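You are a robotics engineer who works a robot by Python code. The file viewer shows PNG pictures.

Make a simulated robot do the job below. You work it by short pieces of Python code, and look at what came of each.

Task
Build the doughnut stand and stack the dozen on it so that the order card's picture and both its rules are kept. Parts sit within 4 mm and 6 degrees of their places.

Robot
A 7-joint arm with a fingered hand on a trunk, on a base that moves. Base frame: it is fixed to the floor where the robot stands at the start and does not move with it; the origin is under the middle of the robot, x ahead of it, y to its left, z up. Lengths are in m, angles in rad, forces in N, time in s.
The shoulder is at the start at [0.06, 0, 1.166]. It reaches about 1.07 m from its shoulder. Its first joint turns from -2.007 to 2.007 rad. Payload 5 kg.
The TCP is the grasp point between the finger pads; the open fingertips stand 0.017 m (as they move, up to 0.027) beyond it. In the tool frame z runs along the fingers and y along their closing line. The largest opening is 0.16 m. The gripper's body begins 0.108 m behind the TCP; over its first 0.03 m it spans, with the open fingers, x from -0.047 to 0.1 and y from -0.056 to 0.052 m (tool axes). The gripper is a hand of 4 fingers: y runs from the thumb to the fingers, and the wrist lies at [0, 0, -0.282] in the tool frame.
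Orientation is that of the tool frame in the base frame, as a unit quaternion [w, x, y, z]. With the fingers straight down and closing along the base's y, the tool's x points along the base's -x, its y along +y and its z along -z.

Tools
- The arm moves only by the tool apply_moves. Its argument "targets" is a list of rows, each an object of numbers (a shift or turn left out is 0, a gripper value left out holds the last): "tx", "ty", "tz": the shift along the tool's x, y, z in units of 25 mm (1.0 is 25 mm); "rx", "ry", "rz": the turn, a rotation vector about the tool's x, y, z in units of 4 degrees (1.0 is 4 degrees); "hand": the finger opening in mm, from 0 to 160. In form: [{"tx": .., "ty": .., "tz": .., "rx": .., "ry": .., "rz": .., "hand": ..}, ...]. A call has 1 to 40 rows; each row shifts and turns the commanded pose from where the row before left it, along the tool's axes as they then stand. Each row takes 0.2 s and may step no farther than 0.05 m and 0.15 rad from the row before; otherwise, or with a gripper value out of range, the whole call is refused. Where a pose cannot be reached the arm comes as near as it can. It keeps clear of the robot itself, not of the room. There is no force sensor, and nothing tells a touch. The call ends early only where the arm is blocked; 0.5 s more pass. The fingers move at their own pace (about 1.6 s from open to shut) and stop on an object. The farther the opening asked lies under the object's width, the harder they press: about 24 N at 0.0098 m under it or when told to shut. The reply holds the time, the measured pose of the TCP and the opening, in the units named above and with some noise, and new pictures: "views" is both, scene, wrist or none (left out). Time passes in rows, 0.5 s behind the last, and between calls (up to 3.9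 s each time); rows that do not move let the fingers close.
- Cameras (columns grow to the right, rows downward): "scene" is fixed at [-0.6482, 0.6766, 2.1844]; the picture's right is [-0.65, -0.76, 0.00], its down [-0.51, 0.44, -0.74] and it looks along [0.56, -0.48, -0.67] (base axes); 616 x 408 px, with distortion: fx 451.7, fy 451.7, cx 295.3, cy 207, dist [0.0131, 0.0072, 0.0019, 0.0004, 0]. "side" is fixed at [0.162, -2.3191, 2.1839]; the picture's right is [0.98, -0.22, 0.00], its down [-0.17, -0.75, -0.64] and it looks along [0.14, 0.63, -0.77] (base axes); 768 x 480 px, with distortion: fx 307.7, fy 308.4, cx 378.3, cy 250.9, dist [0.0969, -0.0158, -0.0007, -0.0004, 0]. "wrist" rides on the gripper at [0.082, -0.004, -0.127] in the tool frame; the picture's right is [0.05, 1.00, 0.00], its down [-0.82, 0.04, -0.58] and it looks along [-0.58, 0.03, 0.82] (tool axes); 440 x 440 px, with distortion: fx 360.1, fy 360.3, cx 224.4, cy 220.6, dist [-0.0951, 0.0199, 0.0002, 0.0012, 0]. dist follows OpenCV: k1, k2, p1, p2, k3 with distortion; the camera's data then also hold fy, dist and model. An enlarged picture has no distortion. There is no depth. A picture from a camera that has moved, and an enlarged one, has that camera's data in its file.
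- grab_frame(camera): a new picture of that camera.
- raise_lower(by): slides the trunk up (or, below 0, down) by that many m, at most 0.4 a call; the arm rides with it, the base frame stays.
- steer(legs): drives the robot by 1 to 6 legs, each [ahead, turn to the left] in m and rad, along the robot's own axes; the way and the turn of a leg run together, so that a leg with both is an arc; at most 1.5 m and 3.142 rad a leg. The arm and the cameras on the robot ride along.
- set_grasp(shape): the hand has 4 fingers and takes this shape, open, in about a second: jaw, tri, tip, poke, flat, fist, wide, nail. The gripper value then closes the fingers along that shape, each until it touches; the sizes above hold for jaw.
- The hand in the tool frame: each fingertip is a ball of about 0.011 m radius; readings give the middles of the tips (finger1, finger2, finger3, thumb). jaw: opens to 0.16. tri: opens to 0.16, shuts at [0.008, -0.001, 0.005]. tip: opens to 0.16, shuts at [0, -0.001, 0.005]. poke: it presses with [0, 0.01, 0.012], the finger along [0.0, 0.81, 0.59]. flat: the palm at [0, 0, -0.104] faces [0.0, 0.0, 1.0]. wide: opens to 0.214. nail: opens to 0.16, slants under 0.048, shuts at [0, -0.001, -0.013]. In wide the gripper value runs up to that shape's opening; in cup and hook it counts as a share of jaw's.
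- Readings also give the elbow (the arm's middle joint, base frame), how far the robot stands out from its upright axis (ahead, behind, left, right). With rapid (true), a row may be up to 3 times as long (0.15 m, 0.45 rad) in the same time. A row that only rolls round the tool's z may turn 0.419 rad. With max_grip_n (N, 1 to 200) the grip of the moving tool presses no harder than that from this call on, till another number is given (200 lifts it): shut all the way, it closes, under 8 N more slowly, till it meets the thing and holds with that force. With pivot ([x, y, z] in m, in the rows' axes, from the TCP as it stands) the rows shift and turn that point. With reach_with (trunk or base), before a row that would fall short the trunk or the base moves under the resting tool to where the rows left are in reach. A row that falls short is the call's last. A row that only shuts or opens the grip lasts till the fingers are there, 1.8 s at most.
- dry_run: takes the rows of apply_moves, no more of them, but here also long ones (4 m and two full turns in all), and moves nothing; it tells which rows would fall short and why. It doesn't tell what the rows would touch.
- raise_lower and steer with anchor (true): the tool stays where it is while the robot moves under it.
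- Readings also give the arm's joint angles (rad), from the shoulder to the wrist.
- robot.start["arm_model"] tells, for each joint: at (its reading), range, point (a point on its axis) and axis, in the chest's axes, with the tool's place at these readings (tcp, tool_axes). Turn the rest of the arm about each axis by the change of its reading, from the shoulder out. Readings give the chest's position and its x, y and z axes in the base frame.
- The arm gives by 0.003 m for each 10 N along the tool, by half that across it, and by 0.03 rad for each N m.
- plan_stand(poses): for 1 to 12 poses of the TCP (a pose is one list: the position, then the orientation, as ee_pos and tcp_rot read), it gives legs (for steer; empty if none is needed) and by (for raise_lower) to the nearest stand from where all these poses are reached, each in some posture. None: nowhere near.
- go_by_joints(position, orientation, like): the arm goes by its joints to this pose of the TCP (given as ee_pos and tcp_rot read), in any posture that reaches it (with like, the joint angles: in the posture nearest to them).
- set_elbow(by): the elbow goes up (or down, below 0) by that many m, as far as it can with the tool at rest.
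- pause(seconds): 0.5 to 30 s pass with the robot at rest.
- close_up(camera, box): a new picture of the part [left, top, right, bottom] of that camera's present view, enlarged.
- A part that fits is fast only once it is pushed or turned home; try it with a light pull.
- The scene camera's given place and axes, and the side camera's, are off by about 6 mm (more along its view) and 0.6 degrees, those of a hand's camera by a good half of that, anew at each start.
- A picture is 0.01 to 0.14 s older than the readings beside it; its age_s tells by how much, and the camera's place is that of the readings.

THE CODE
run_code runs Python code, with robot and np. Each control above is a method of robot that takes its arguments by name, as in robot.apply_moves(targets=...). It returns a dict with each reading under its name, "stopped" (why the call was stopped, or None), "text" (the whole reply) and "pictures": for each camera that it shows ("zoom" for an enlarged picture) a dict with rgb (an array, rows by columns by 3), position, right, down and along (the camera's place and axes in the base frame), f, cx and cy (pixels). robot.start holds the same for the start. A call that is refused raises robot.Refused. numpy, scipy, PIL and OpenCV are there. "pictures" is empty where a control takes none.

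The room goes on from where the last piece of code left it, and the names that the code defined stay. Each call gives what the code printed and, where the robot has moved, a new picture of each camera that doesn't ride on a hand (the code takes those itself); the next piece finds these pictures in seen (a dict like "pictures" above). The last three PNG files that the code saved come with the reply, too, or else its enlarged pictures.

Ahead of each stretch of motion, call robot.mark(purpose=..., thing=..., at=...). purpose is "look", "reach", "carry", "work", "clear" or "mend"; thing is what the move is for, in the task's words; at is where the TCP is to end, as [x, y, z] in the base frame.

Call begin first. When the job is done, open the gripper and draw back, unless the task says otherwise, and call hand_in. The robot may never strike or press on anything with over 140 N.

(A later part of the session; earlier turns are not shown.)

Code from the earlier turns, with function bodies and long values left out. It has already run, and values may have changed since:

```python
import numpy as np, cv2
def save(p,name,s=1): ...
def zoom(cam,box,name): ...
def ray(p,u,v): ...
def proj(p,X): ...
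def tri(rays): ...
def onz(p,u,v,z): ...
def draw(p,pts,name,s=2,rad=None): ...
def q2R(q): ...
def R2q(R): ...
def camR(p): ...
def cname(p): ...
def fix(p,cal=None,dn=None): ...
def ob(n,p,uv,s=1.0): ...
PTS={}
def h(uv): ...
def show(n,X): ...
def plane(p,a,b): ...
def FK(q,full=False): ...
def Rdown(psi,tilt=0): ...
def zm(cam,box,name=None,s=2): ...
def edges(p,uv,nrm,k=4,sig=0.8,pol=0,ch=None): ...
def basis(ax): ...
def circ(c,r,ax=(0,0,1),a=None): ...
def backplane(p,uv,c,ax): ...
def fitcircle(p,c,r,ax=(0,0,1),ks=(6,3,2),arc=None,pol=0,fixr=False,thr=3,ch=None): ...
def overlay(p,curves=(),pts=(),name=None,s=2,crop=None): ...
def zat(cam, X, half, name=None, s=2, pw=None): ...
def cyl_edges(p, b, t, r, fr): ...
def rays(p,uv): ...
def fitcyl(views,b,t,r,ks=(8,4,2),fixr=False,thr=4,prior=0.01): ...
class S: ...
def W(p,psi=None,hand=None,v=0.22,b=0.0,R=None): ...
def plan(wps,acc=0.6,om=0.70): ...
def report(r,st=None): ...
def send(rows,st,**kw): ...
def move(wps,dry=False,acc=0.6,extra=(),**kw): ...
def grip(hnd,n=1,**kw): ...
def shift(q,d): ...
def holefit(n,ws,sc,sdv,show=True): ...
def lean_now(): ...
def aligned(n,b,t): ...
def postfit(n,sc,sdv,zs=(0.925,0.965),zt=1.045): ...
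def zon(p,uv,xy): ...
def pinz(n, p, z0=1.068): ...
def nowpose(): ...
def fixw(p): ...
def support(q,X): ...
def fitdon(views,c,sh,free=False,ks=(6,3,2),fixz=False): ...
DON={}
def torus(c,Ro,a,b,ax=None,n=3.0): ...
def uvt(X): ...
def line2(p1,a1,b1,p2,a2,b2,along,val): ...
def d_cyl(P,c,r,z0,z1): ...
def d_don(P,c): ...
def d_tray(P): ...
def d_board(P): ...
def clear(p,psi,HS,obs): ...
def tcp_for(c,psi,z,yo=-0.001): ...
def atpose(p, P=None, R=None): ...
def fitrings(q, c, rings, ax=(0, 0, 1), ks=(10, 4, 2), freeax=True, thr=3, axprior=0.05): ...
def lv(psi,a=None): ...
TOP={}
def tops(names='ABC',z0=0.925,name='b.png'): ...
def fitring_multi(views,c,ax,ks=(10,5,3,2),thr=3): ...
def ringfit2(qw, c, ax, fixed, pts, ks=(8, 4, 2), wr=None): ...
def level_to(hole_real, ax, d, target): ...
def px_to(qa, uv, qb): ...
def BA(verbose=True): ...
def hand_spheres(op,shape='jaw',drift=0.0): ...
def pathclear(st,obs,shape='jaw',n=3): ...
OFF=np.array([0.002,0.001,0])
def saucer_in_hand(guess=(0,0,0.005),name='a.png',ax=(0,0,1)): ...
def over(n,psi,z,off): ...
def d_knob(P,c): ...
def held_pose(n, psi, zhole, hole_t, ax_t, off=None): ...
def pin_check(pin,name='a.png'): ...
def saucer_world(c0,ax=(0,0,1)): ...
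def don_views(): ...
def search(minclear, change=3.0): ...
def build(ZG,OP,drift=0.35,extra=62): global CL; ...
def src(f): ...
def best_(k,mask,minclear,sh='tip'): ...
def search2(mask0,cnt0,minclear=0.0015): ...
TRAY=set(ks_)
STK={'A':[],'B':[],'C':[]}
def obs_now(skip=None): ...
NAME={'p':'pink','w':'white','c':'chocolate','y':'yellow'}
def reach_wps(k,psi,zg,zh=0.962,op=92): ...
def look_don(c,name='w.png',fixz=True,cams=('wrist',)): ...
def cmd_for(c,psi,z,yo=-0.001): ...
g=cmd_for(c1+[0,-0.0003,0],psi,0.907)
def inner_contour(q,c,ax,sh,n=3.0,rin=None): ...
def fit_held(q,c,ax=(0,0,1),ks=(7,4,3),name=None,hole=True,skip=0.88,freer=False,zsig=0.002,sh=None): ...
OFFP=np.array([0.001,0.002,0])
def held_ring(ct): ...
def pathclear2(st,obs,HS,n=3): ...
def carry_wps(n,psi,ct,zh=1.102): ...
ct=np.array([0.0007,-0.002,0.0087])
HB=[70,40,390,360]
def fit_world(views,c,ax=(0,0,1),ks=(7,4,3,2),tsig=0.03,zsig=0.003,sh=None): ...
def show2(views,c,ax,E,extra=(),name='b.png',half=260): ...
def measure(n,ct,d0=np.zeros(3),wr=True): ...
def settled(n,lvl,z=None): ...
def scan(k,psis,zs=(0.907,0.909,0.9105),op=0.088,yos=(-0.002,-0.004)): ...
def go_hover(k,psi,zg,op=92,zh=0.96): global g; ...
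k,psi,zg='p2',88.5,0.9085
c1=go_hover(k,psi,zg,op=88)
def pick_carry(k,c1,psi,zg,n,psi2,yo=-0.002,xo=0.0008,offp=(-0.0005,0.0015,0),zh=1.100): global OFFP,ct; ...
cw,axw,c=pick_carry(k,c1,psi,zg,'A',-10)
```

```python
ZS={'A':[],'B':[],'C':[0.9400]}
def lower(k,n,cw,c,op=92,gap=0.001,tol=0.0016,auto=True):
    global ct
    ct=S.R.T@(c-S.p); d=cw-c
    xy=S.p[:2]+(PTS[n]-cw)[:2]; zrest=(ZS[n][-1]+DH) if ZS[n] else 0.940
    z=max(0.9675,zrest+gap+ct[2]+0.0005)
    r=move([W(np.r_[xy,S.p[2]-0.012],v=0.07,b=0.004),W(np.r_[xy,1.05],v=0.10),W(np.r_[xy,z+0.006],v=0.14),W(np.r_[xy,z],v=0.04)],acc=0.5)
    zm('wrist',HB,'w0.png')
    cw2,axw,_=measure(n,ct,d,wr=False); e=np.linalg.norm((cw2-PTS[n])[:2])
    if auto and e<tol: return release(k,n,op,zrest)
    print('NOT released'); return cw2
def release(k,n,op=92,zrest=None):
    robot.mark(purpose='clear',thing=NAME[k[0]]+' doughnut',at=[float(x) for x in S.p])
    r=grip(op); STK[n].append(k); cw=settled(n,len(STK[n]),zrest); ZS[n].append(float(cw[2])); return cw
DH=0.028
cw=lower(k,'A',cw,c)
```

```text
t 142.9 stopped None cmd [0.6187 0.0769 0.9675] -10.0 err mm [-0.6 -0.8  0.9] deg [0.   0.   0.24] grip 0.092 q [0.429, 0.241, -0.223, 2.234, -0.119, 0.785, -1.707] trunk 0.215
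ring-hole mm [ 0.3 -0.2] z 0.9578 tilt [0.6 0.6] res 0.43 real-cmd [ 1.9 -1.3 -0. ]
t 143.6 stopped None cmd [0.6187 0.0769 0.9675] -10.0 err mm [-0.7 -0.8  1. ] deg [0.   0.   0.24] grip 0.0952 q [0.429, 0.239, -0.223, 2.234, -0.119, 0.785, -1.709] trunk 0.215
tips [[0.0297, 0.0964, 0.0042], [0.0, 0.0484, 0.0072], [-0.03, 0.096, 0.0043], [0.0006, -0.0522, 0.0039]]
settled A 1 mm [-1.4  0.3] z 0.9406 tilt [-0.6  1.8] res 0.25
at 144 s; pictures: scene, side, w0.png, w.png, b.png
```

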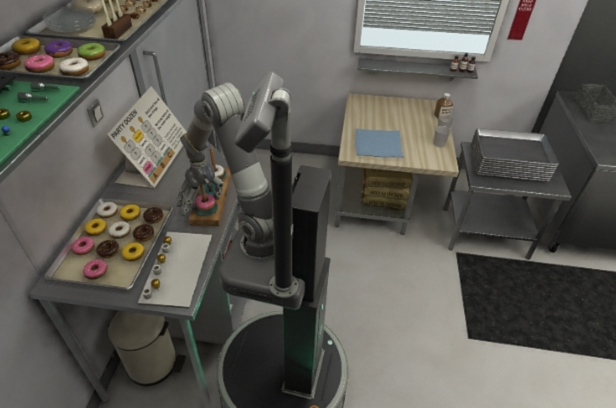

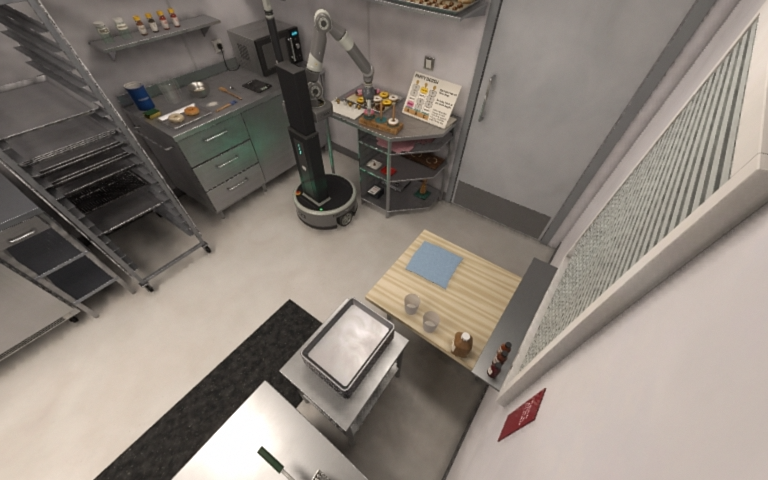

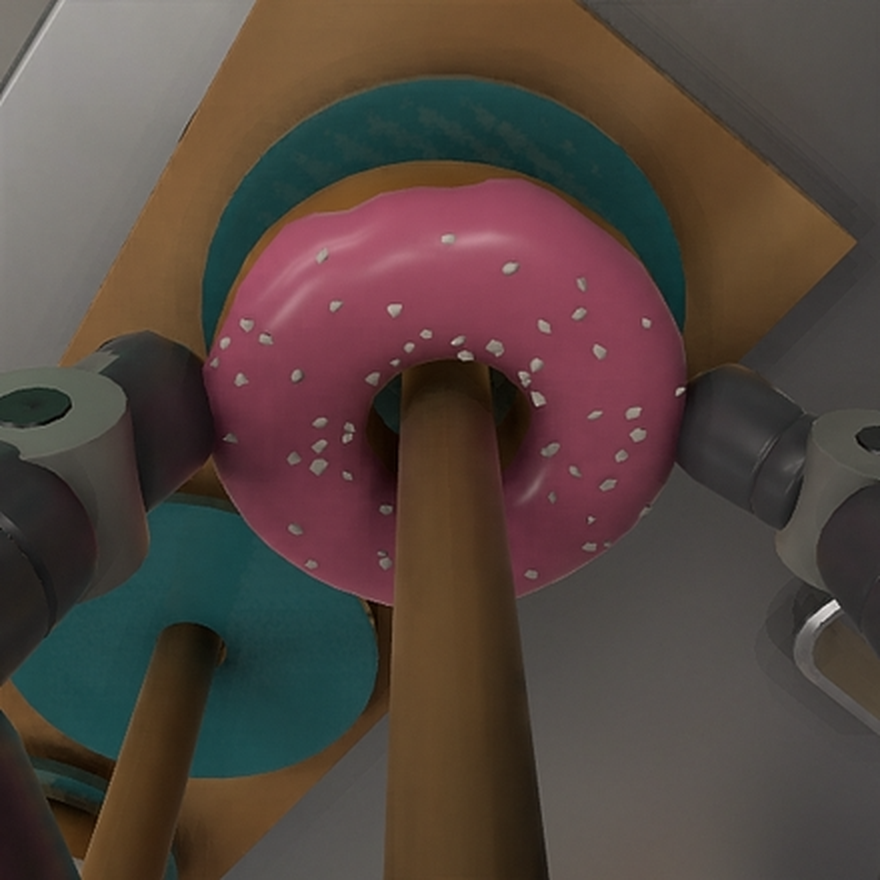

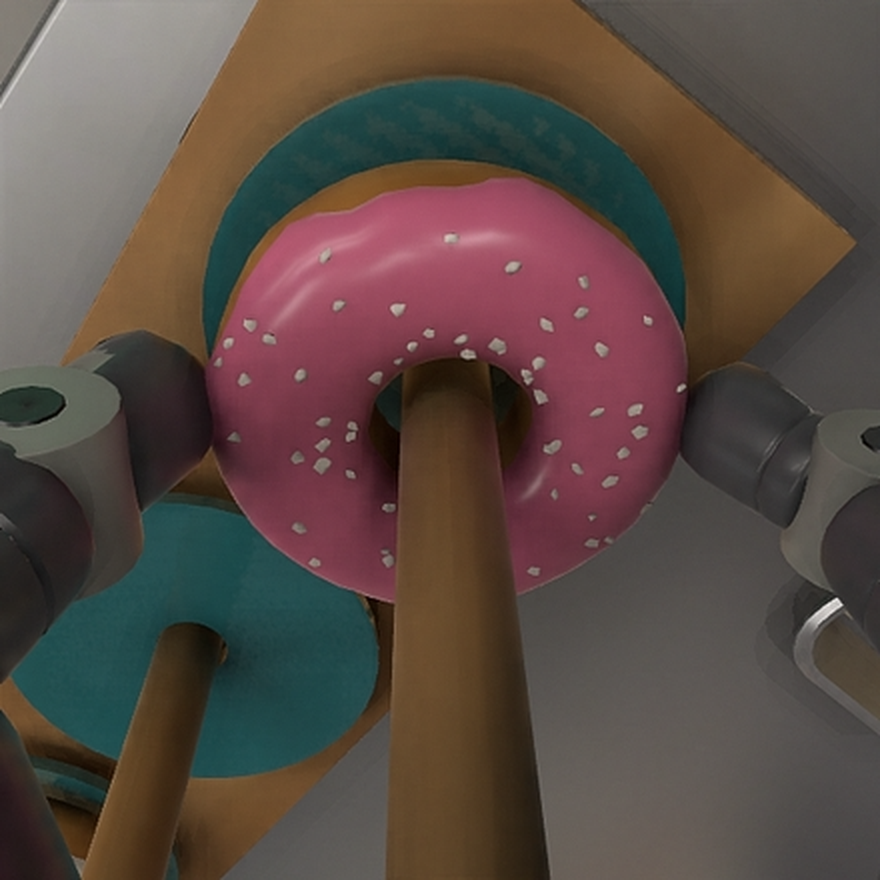

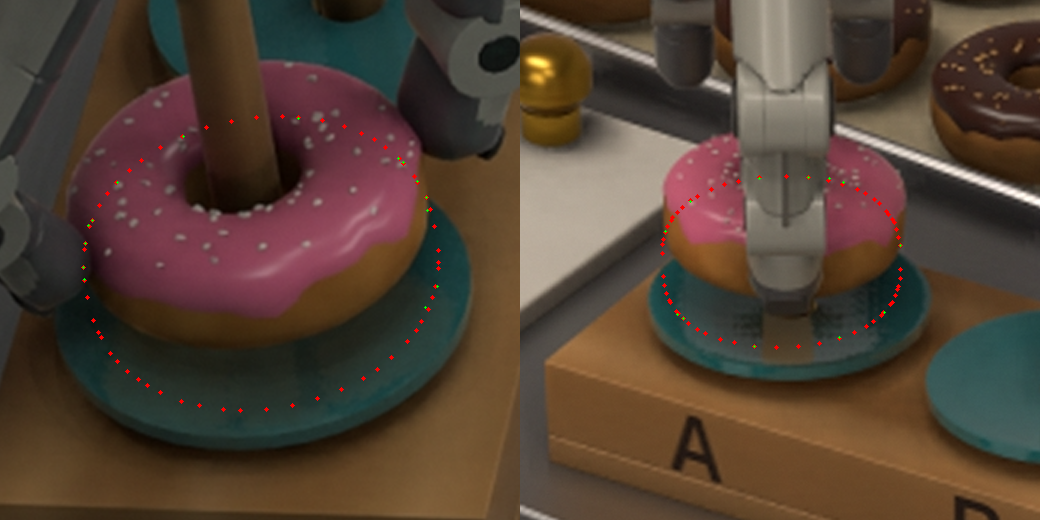

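```python
r=robot.grab_frame(camera='wrist'); print({k_:v for k_,v in r.items() if k_ not in('pictures','text')}); print(r['text'][:600])
cw=settled('A',1)
```

```text
{'stopped': None, 'taken': ''}
taken
settled A 1 mm [-1.7 -0.6] z 0.9403 tilt [-2.4 -0.5] res 0.45
at 144 s; pictures: w.png, b.png
```

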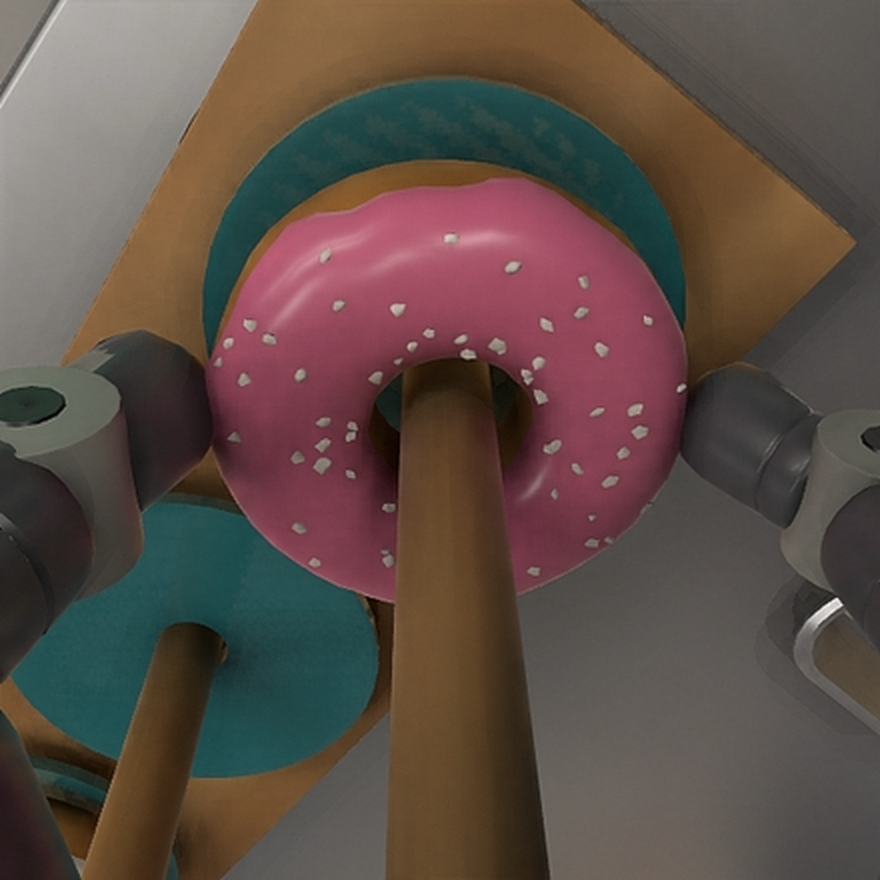

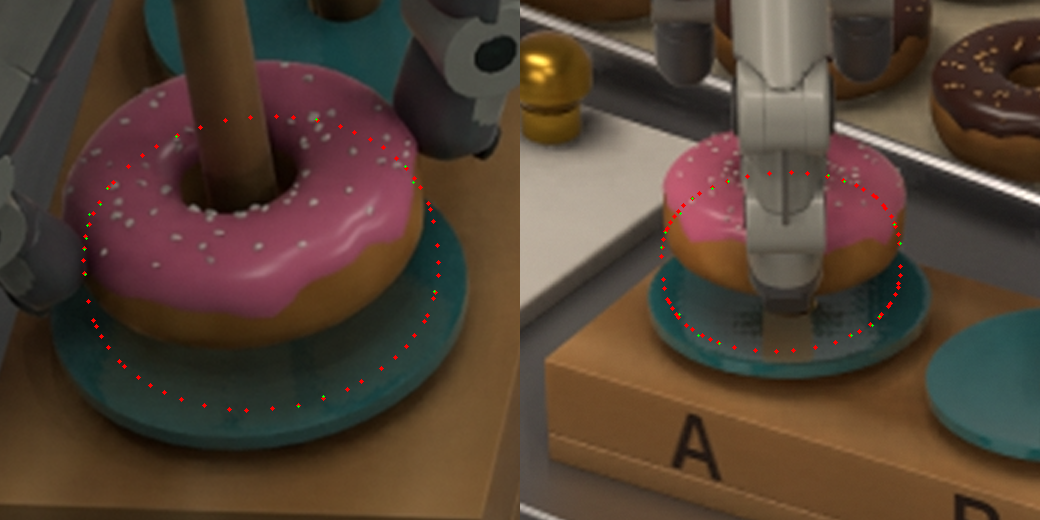

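```python
r=grip(108)
cw=settled('A',1); ZS['A']=[0.940]
```

```text
t 144.8 stopped None cmd [0.6187 0.0769 0.9675] -10.0 err mm [-0.7 -0.8  1.1] deg [0.   0.   0.24] grip 0.1094 q [0.429, 0.239, -0.223, 2.234, -0.12, 0.785, -1.709] trunk 0.215
tips [[0.0302, 0.125, -0.0147], [-0.0002, 0.0646, 0.0076], [-0.0296, 0.1253, -0.0155], [0.0004, -0.0674, 0.0051]]
settled A 1 mm [ 0.4 -4.1] z 0.9404 tilt [-0.2 -1.6] res 0.4
at 145 s; pictures: scene, side, w.png, b.png
```

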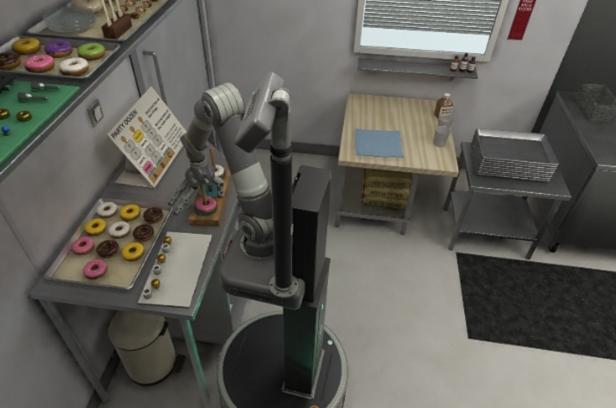

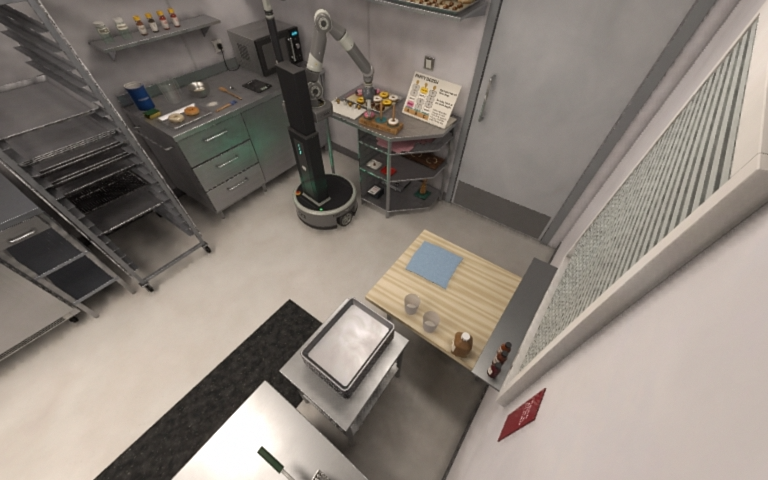

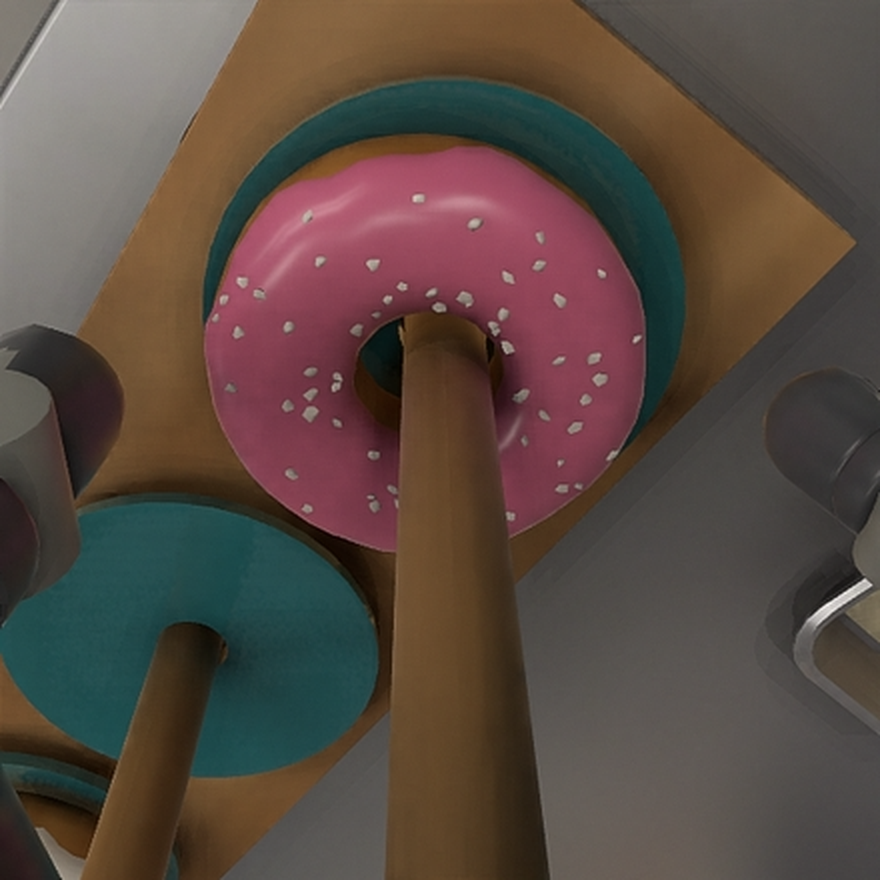

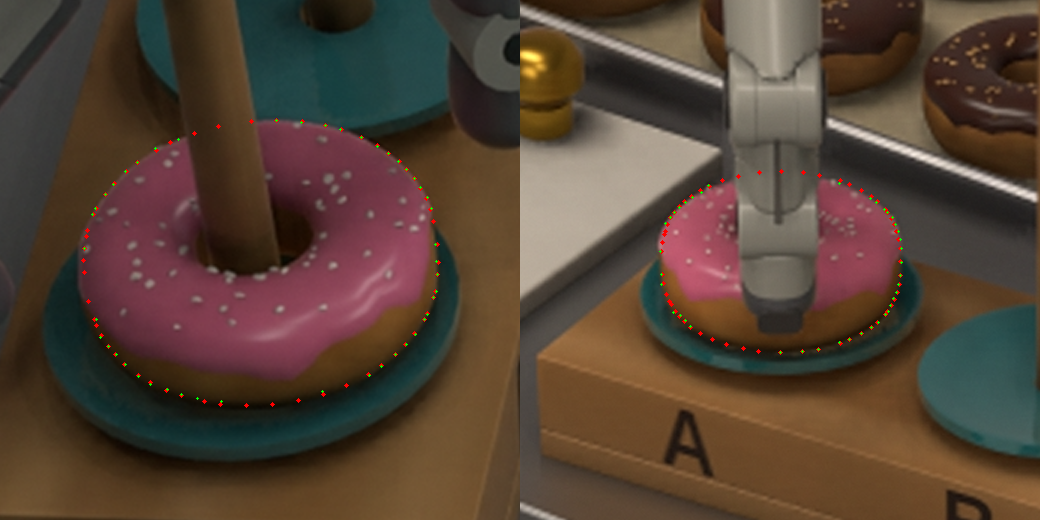

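```python
robot.mark(purpose='mend',thing='pink doughnut',at=[float(x) for x in S.p+[0,-0.001,-0.0012]])
def wrist_off(n,z,c0,name='w.png'):
    # ring centre against the post, both from the wrist picture (commanded frame)
    pw=atpose(zm('wrist',HB)); c,ax,rin,res=fit_held(pw,c0,ks=(4,3,2),name=name,hole=False,skip=1.1,zsig=0.0002)
    return c,res
r=move([W(S.p+S.R[:,1]*-0.001+[0,0,-0.0012],hand=78,v=0.02)],extra=[78,78,78],max_grip_n=5); print(r['fingertips'])
cw=settled('A',1)
```

```text
t 146.1 stopped None cmd [0.6185 0.0759 0.9663] -10.0 err mm [-1.1 -1.2  0.5] deg [0.   0.   0.24] grip 0.0763 q [0.431, 0.243, -0.223, 2.238, -0.115, 0.778, -1.709] trunk 0.215
[[0.0295, 0.1242, -0.0143], [-0.0009, 0.0461, 0.0066], [-0.0293, 0.1242, -0.0144], [-0.0009, -0.053, 0.0045]]
settled A 1 mm [ 0.4 -4.1] z 0.9404 tilt [-0.3 -1.7] res 0.39
at 146 s; pictures: scene, side, w.png, b.png
```

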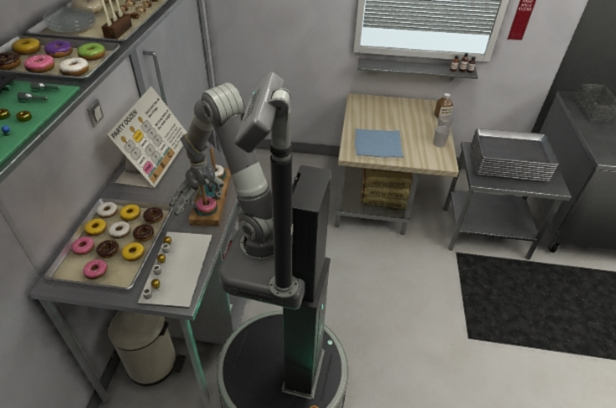

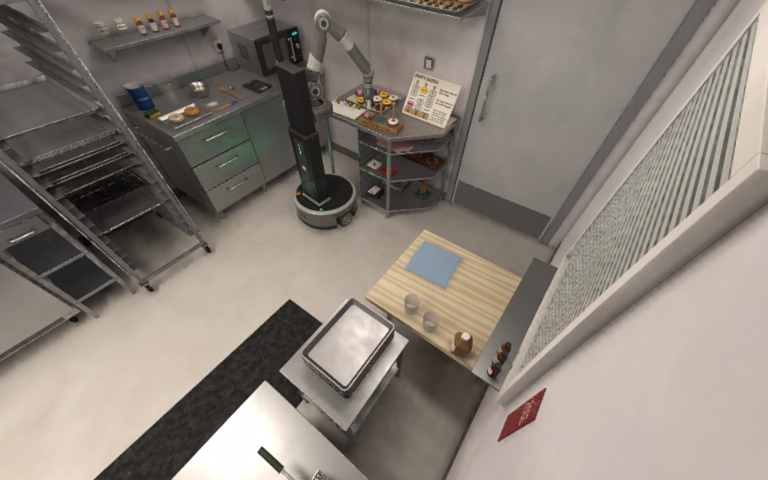

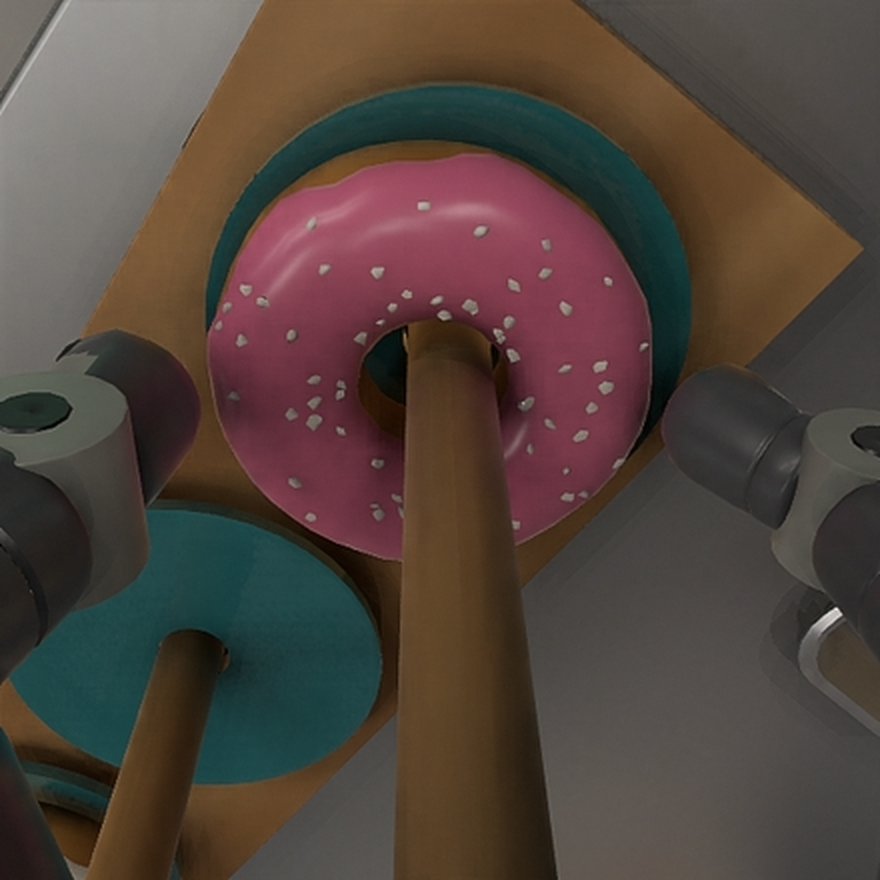

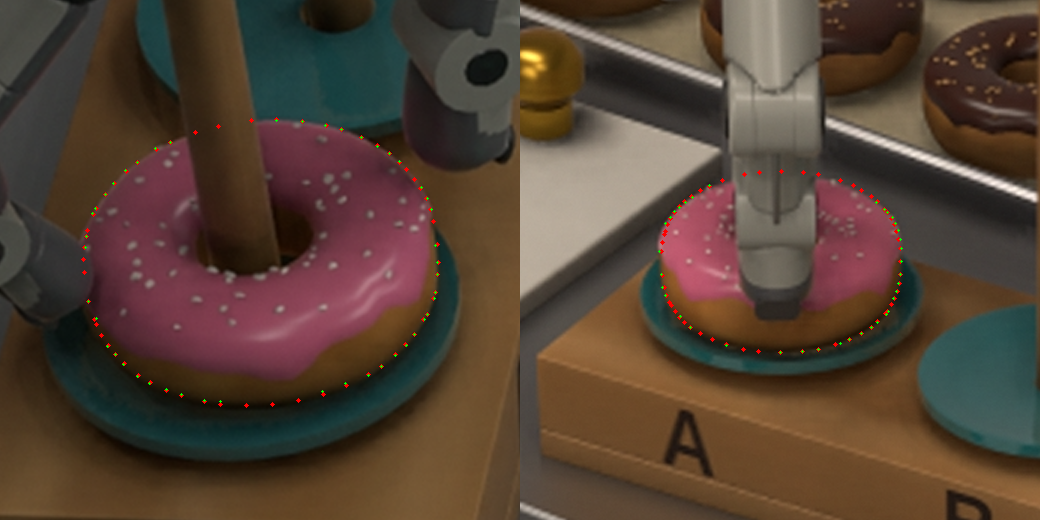

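```python
r=grip(60,n=3)
cw=settled('A',1)
```

```text
t 147.8 stopped None cmd [0.6185 0.0759 0.9663] -10.0 err mm [-1.1 -1.2  0.5] deg [0.   0.   0.24] grip 0.0596 q [0.431, 0.243, -0.223, 2.238, -0.117, 0.778, -1.709] trunk 0.215
tips [[0.0306, 0.1223, -0.0124], [0.0, 0.0395, 0.0069], [-0.0293, 0.1242, -0.0144], [0.0005, -0.0432, 0.0036]]
settled A 1 mm [ 0.5 -3.8] z 0.9403 tilt [-0.6 -1.8] res 0.41
at 148 s; pictures: scene, side, w.png, b.png
```

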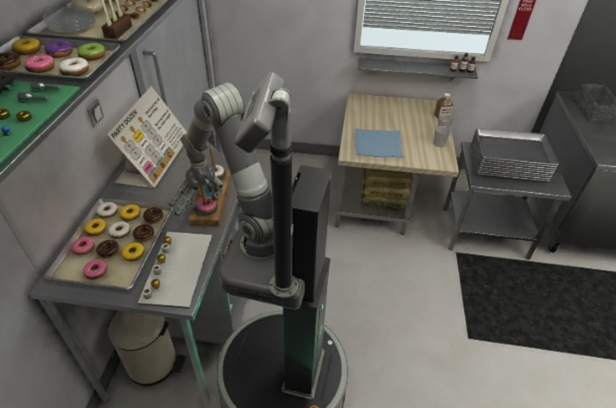

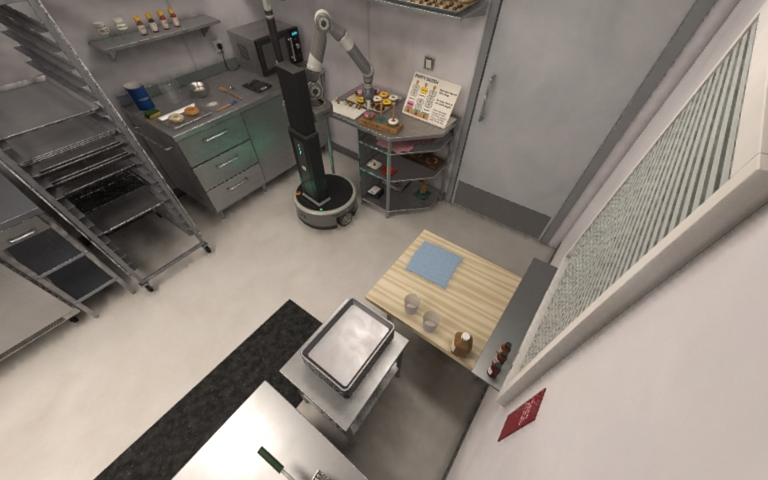

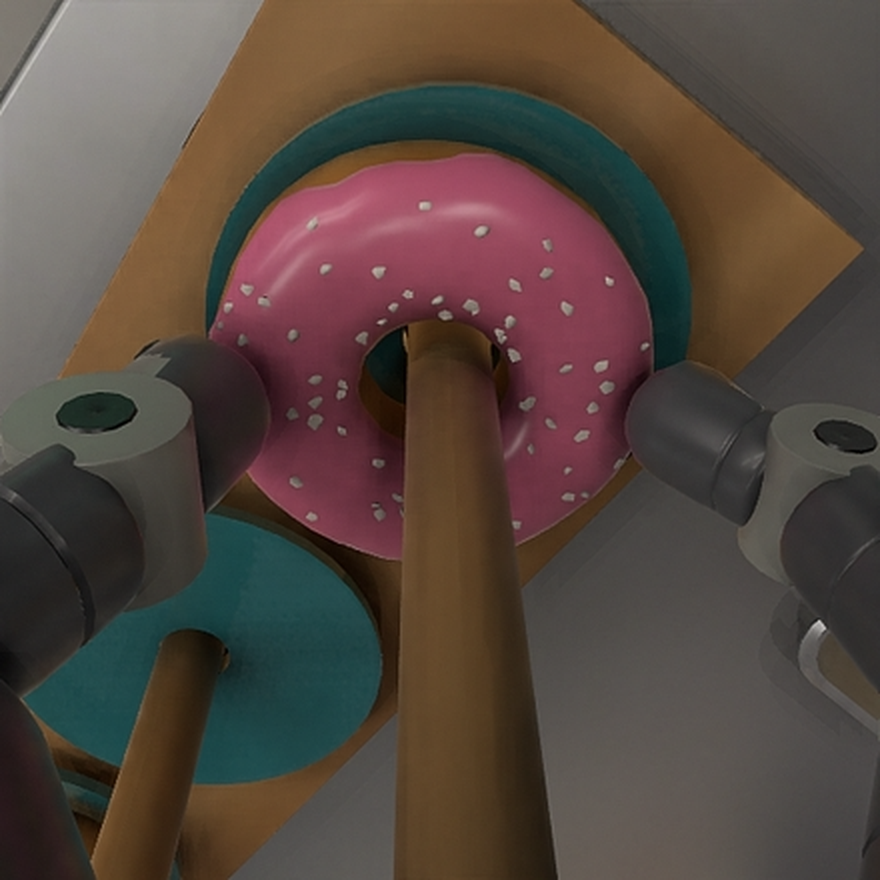

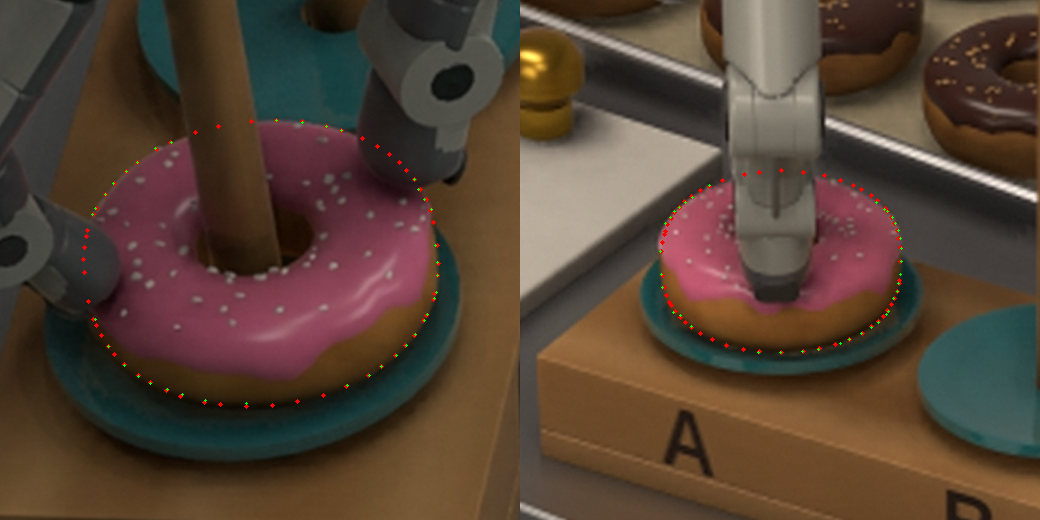

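```python
r=move([W(S.p+np.array([-0.0002,0.004,0]),v=0.008)]); print(r['fingertips'])
cw=settled('A',1)
```

```text
t 148.7 stopped None cmd [0.6183 0.0799 0.9663] -10.0 err mm [-0.2 -0.2  0.4] deg [-0.01 -0.11  0.24] grip 0.0596 q [0.422, 0.243, -0.222, 2.238, -0.119, 0.778, -1.695] trunk 0.215
[[0.0299, 0.1208, -0.0123], [0.0, 0.0395, 0.0069], [-0.0307, 0.1249, -0.0147], [0.0005, -0.0432, 0.0036]]
settled A 1 mm [0.9 0.4] z 0.9402 tilt [-0.4 -1.5] res 0.43
at 149 s; pictures: scene, side, w.png, b.png
```

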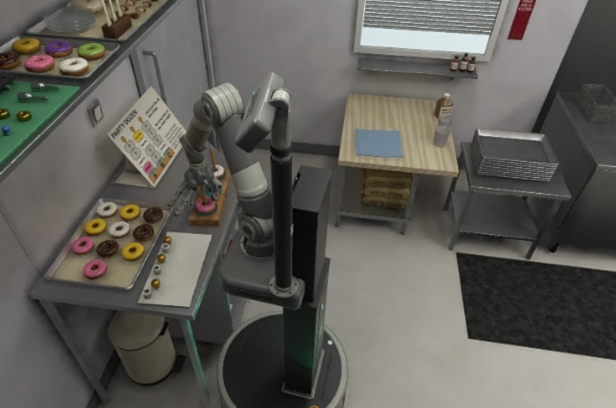

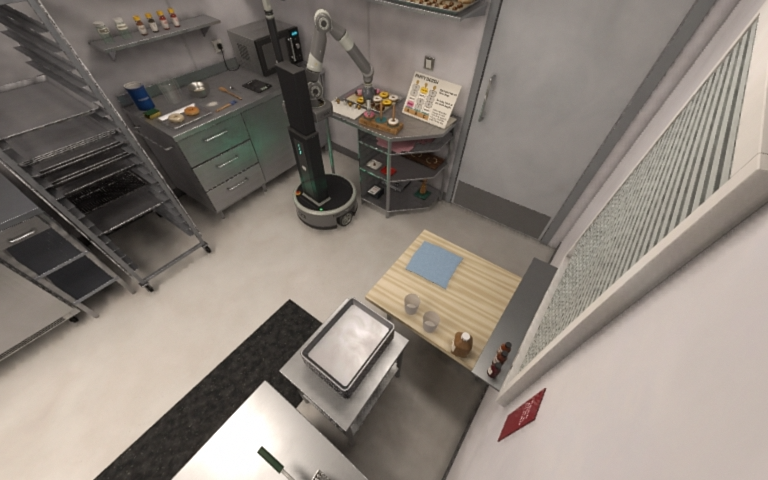

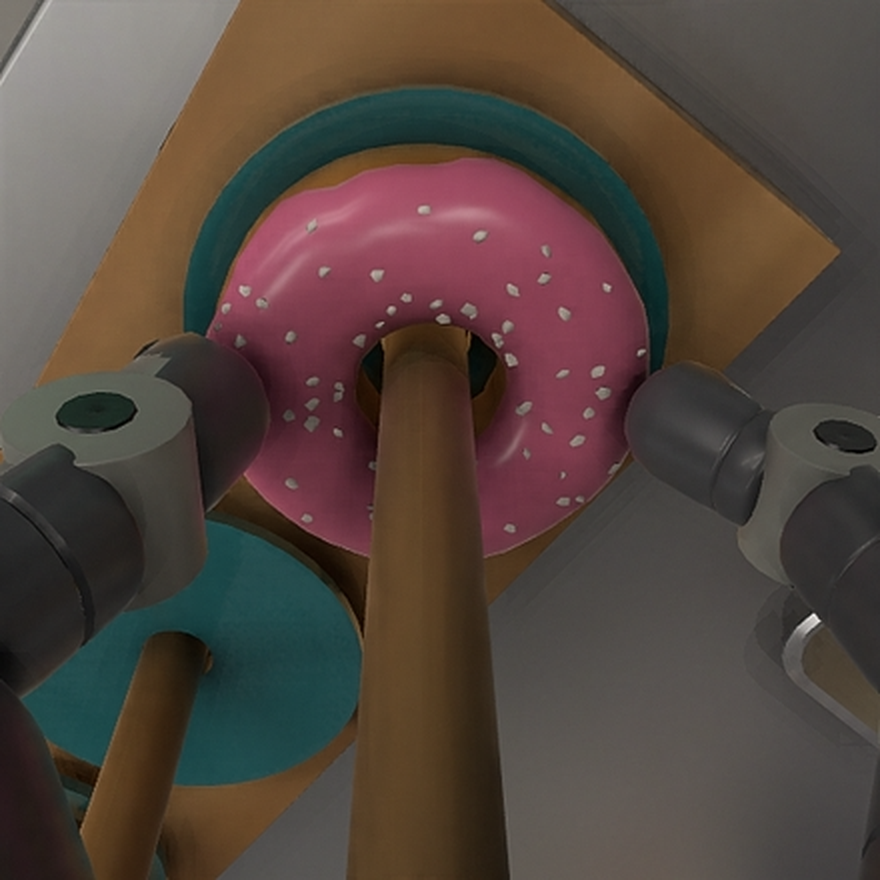

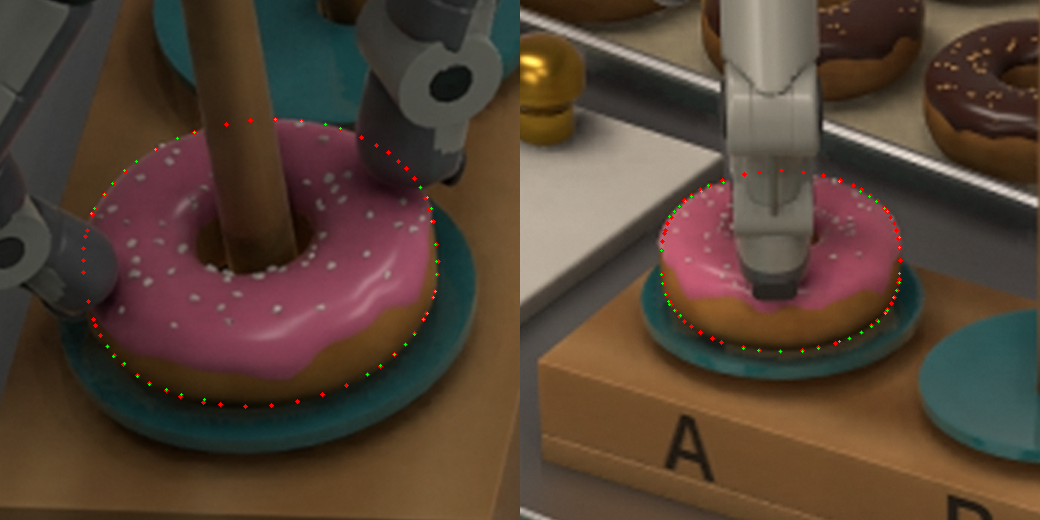

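```python
scan('c3',range(-20,10,3),zs=(0.907,),op=0.092,yos=(-0.002,))
k,psi,zg='c3',-5,0.907
c1=go_hover(k,psi,zg,op=92)
```

```text
0.907 -0.002 -20:-0.6p1/-12.5p1 -17:2.1p1/-11.8p1 -14:5.4p1/-8.8p1 -11:9.2p1/-4.8p1 -8:13.5p1/-0.2p1 -5:17.9y3/4.7p1 -2:16.8p3/3.6p3 1:12.3p3/-1.2p3 4:8.0p3/-5.8p3 7:4.2p3/-9.8p3
17 rows, clear (0.024974947021210846, 'sauA') (0.025009589696834256, 'p')
t 152.7 stopped None cmd [0.6935 0.4701 0.96  ] -5.0 err mm [-2.5  0.3 -0.8] deg [-0.23 -0.1   0.07] grip 0.091 q [-0.038, 0.677, 0.042, 1.527, -0.333, 1.098, -1.079] trunk 0.215
[[0.0296, 0.1245, -0.0152], [-0.0002, 0.0562, 0.0074], [-0.0307, 0.1249, -0.0147], [-0.0003, -0.0579, 0.0039]]
seen (cmd frame) [0.691  0.4684 0.8991] vs map [-0.4  0.3  1.1] tilt [ 1.4 -0.3] res 0.33 in tool [ 2.3 -1.9 60.9]
at 153 s; pictures: scene, side, w.png
```

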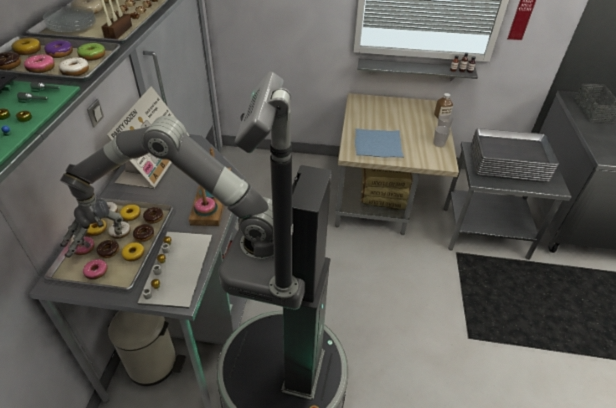

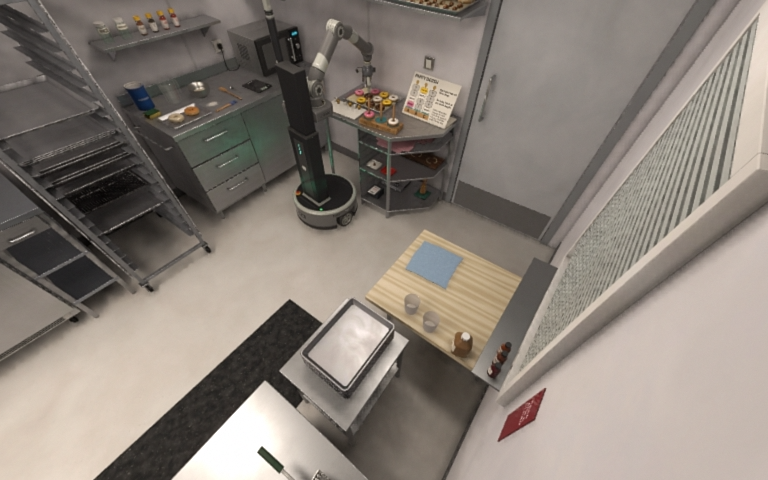

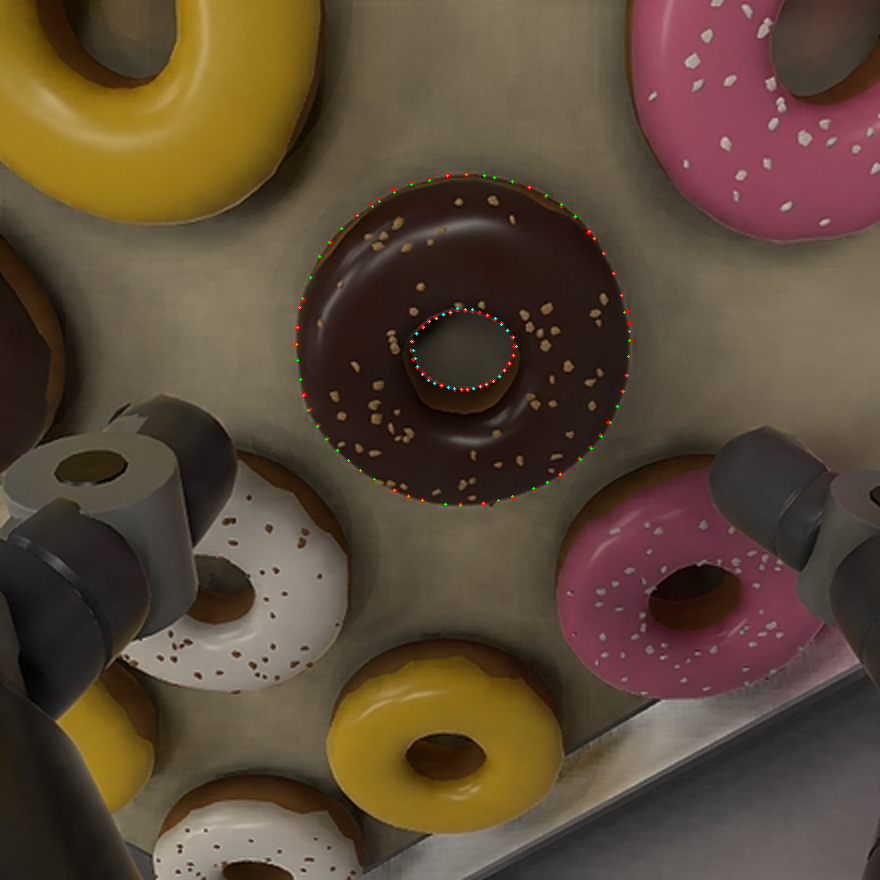

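```python
cw,axw,c=pick_carry(k,c1,psi,0.9085,'B',-30,offp=(-0.0012,0.0015,0))
```

```text
16 carry rows, clear (0.0133, 'postB')
t 155.4 stopped None cmd [0.692  0.4703 0.9085] -5.0 err mm [-1.3 -2.1 -0.2] deg [-0.12 -0.22  0.07] grip 0.0744 q [-0.037, 0.749, 0.045, 1.552, -0.305, 0.984, -1.037] trunk 0.215
[[0.0295, 0.114, -0.0062], [0.0002, 0.0479, 0.0057], [-0.0302, 0.1146, -0.0056], [-0.0006, -0.0512, 0.0041]]
t 159.1 stopped None cmd [0.7002 0.0026 1.1015] -30.0 err mm [-2.2  0.4  1.3] deg [-0.22  0.06  0.09] grip 0.0922 q [0.536, 0.234, -0.278, 1.833, -0.286, 1.278, -1.634] trunk 0.215
[[0.0303, 0.0938, 0.0057], [0.0002, 0.0479, 0.0057], [-0.0299, 0.0954, 0.0043], [0.0013, -0.0492, 0.0042]]
tool c [1.2 0.2 9.7] ax deg [-2.3  0.9] 0.53
ring-hole mm [-1.   2.4] z 1.0929 tilt [2.1 0.7] res 0.36 real-cmd [ 0.3 -1.   1.2]
at 159 s; pictures: scene, side, w.png, b.png
```

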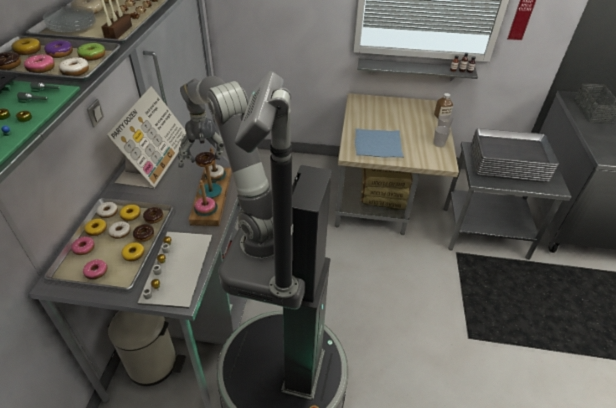

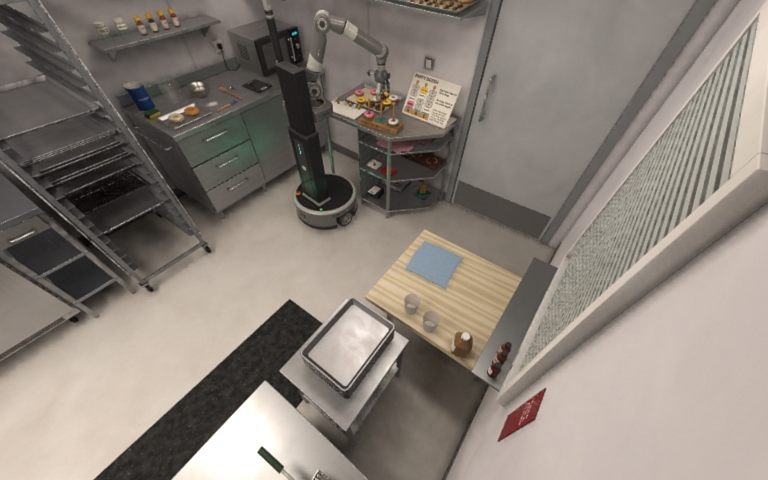

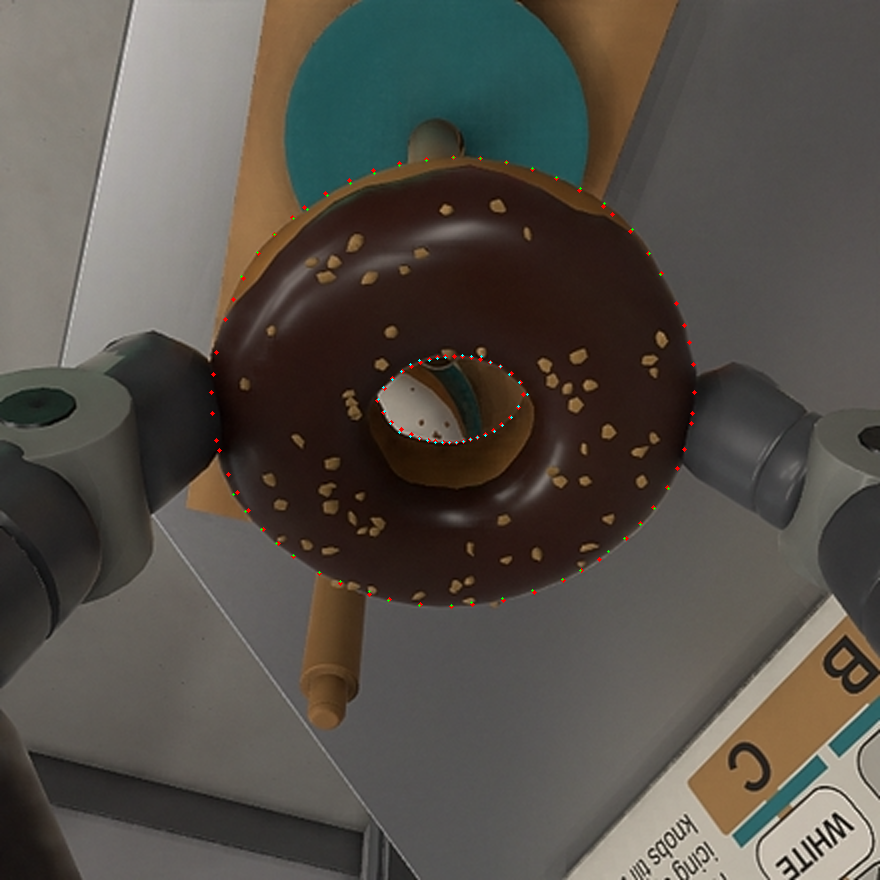

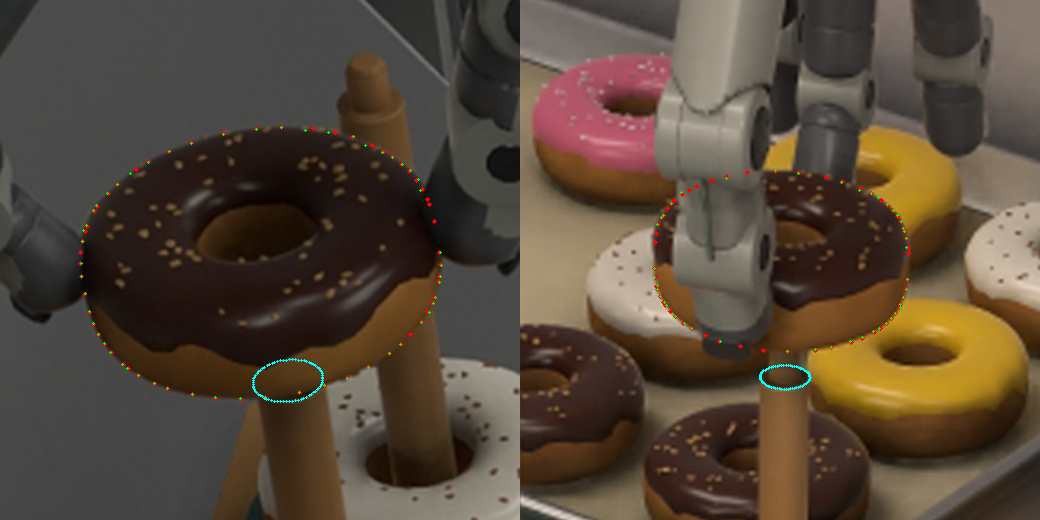

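```python
cw=lower(k,'B',cw,c,op=108)
```

```text
t 161.0 stopped None cmd [0.7012 0.0001 0.9675] -30.0 err mm [ 0.6 -0.9  0.5] deg [-0.22  0.06  0.09] grip 0.0921 q [0.578, 0.431, -0.244, 1.953, -0.098, 0.904, -1.578] trunk 0.215
ring-hole mm [ 2.7 -1.4] z 0.9563 tilt [2.  1.4] res 0.29 real-cmd [ 3.  -2.4 -1.4]
NOT released
at 161 s; pictures: scene, side, w0.png, b.png
```

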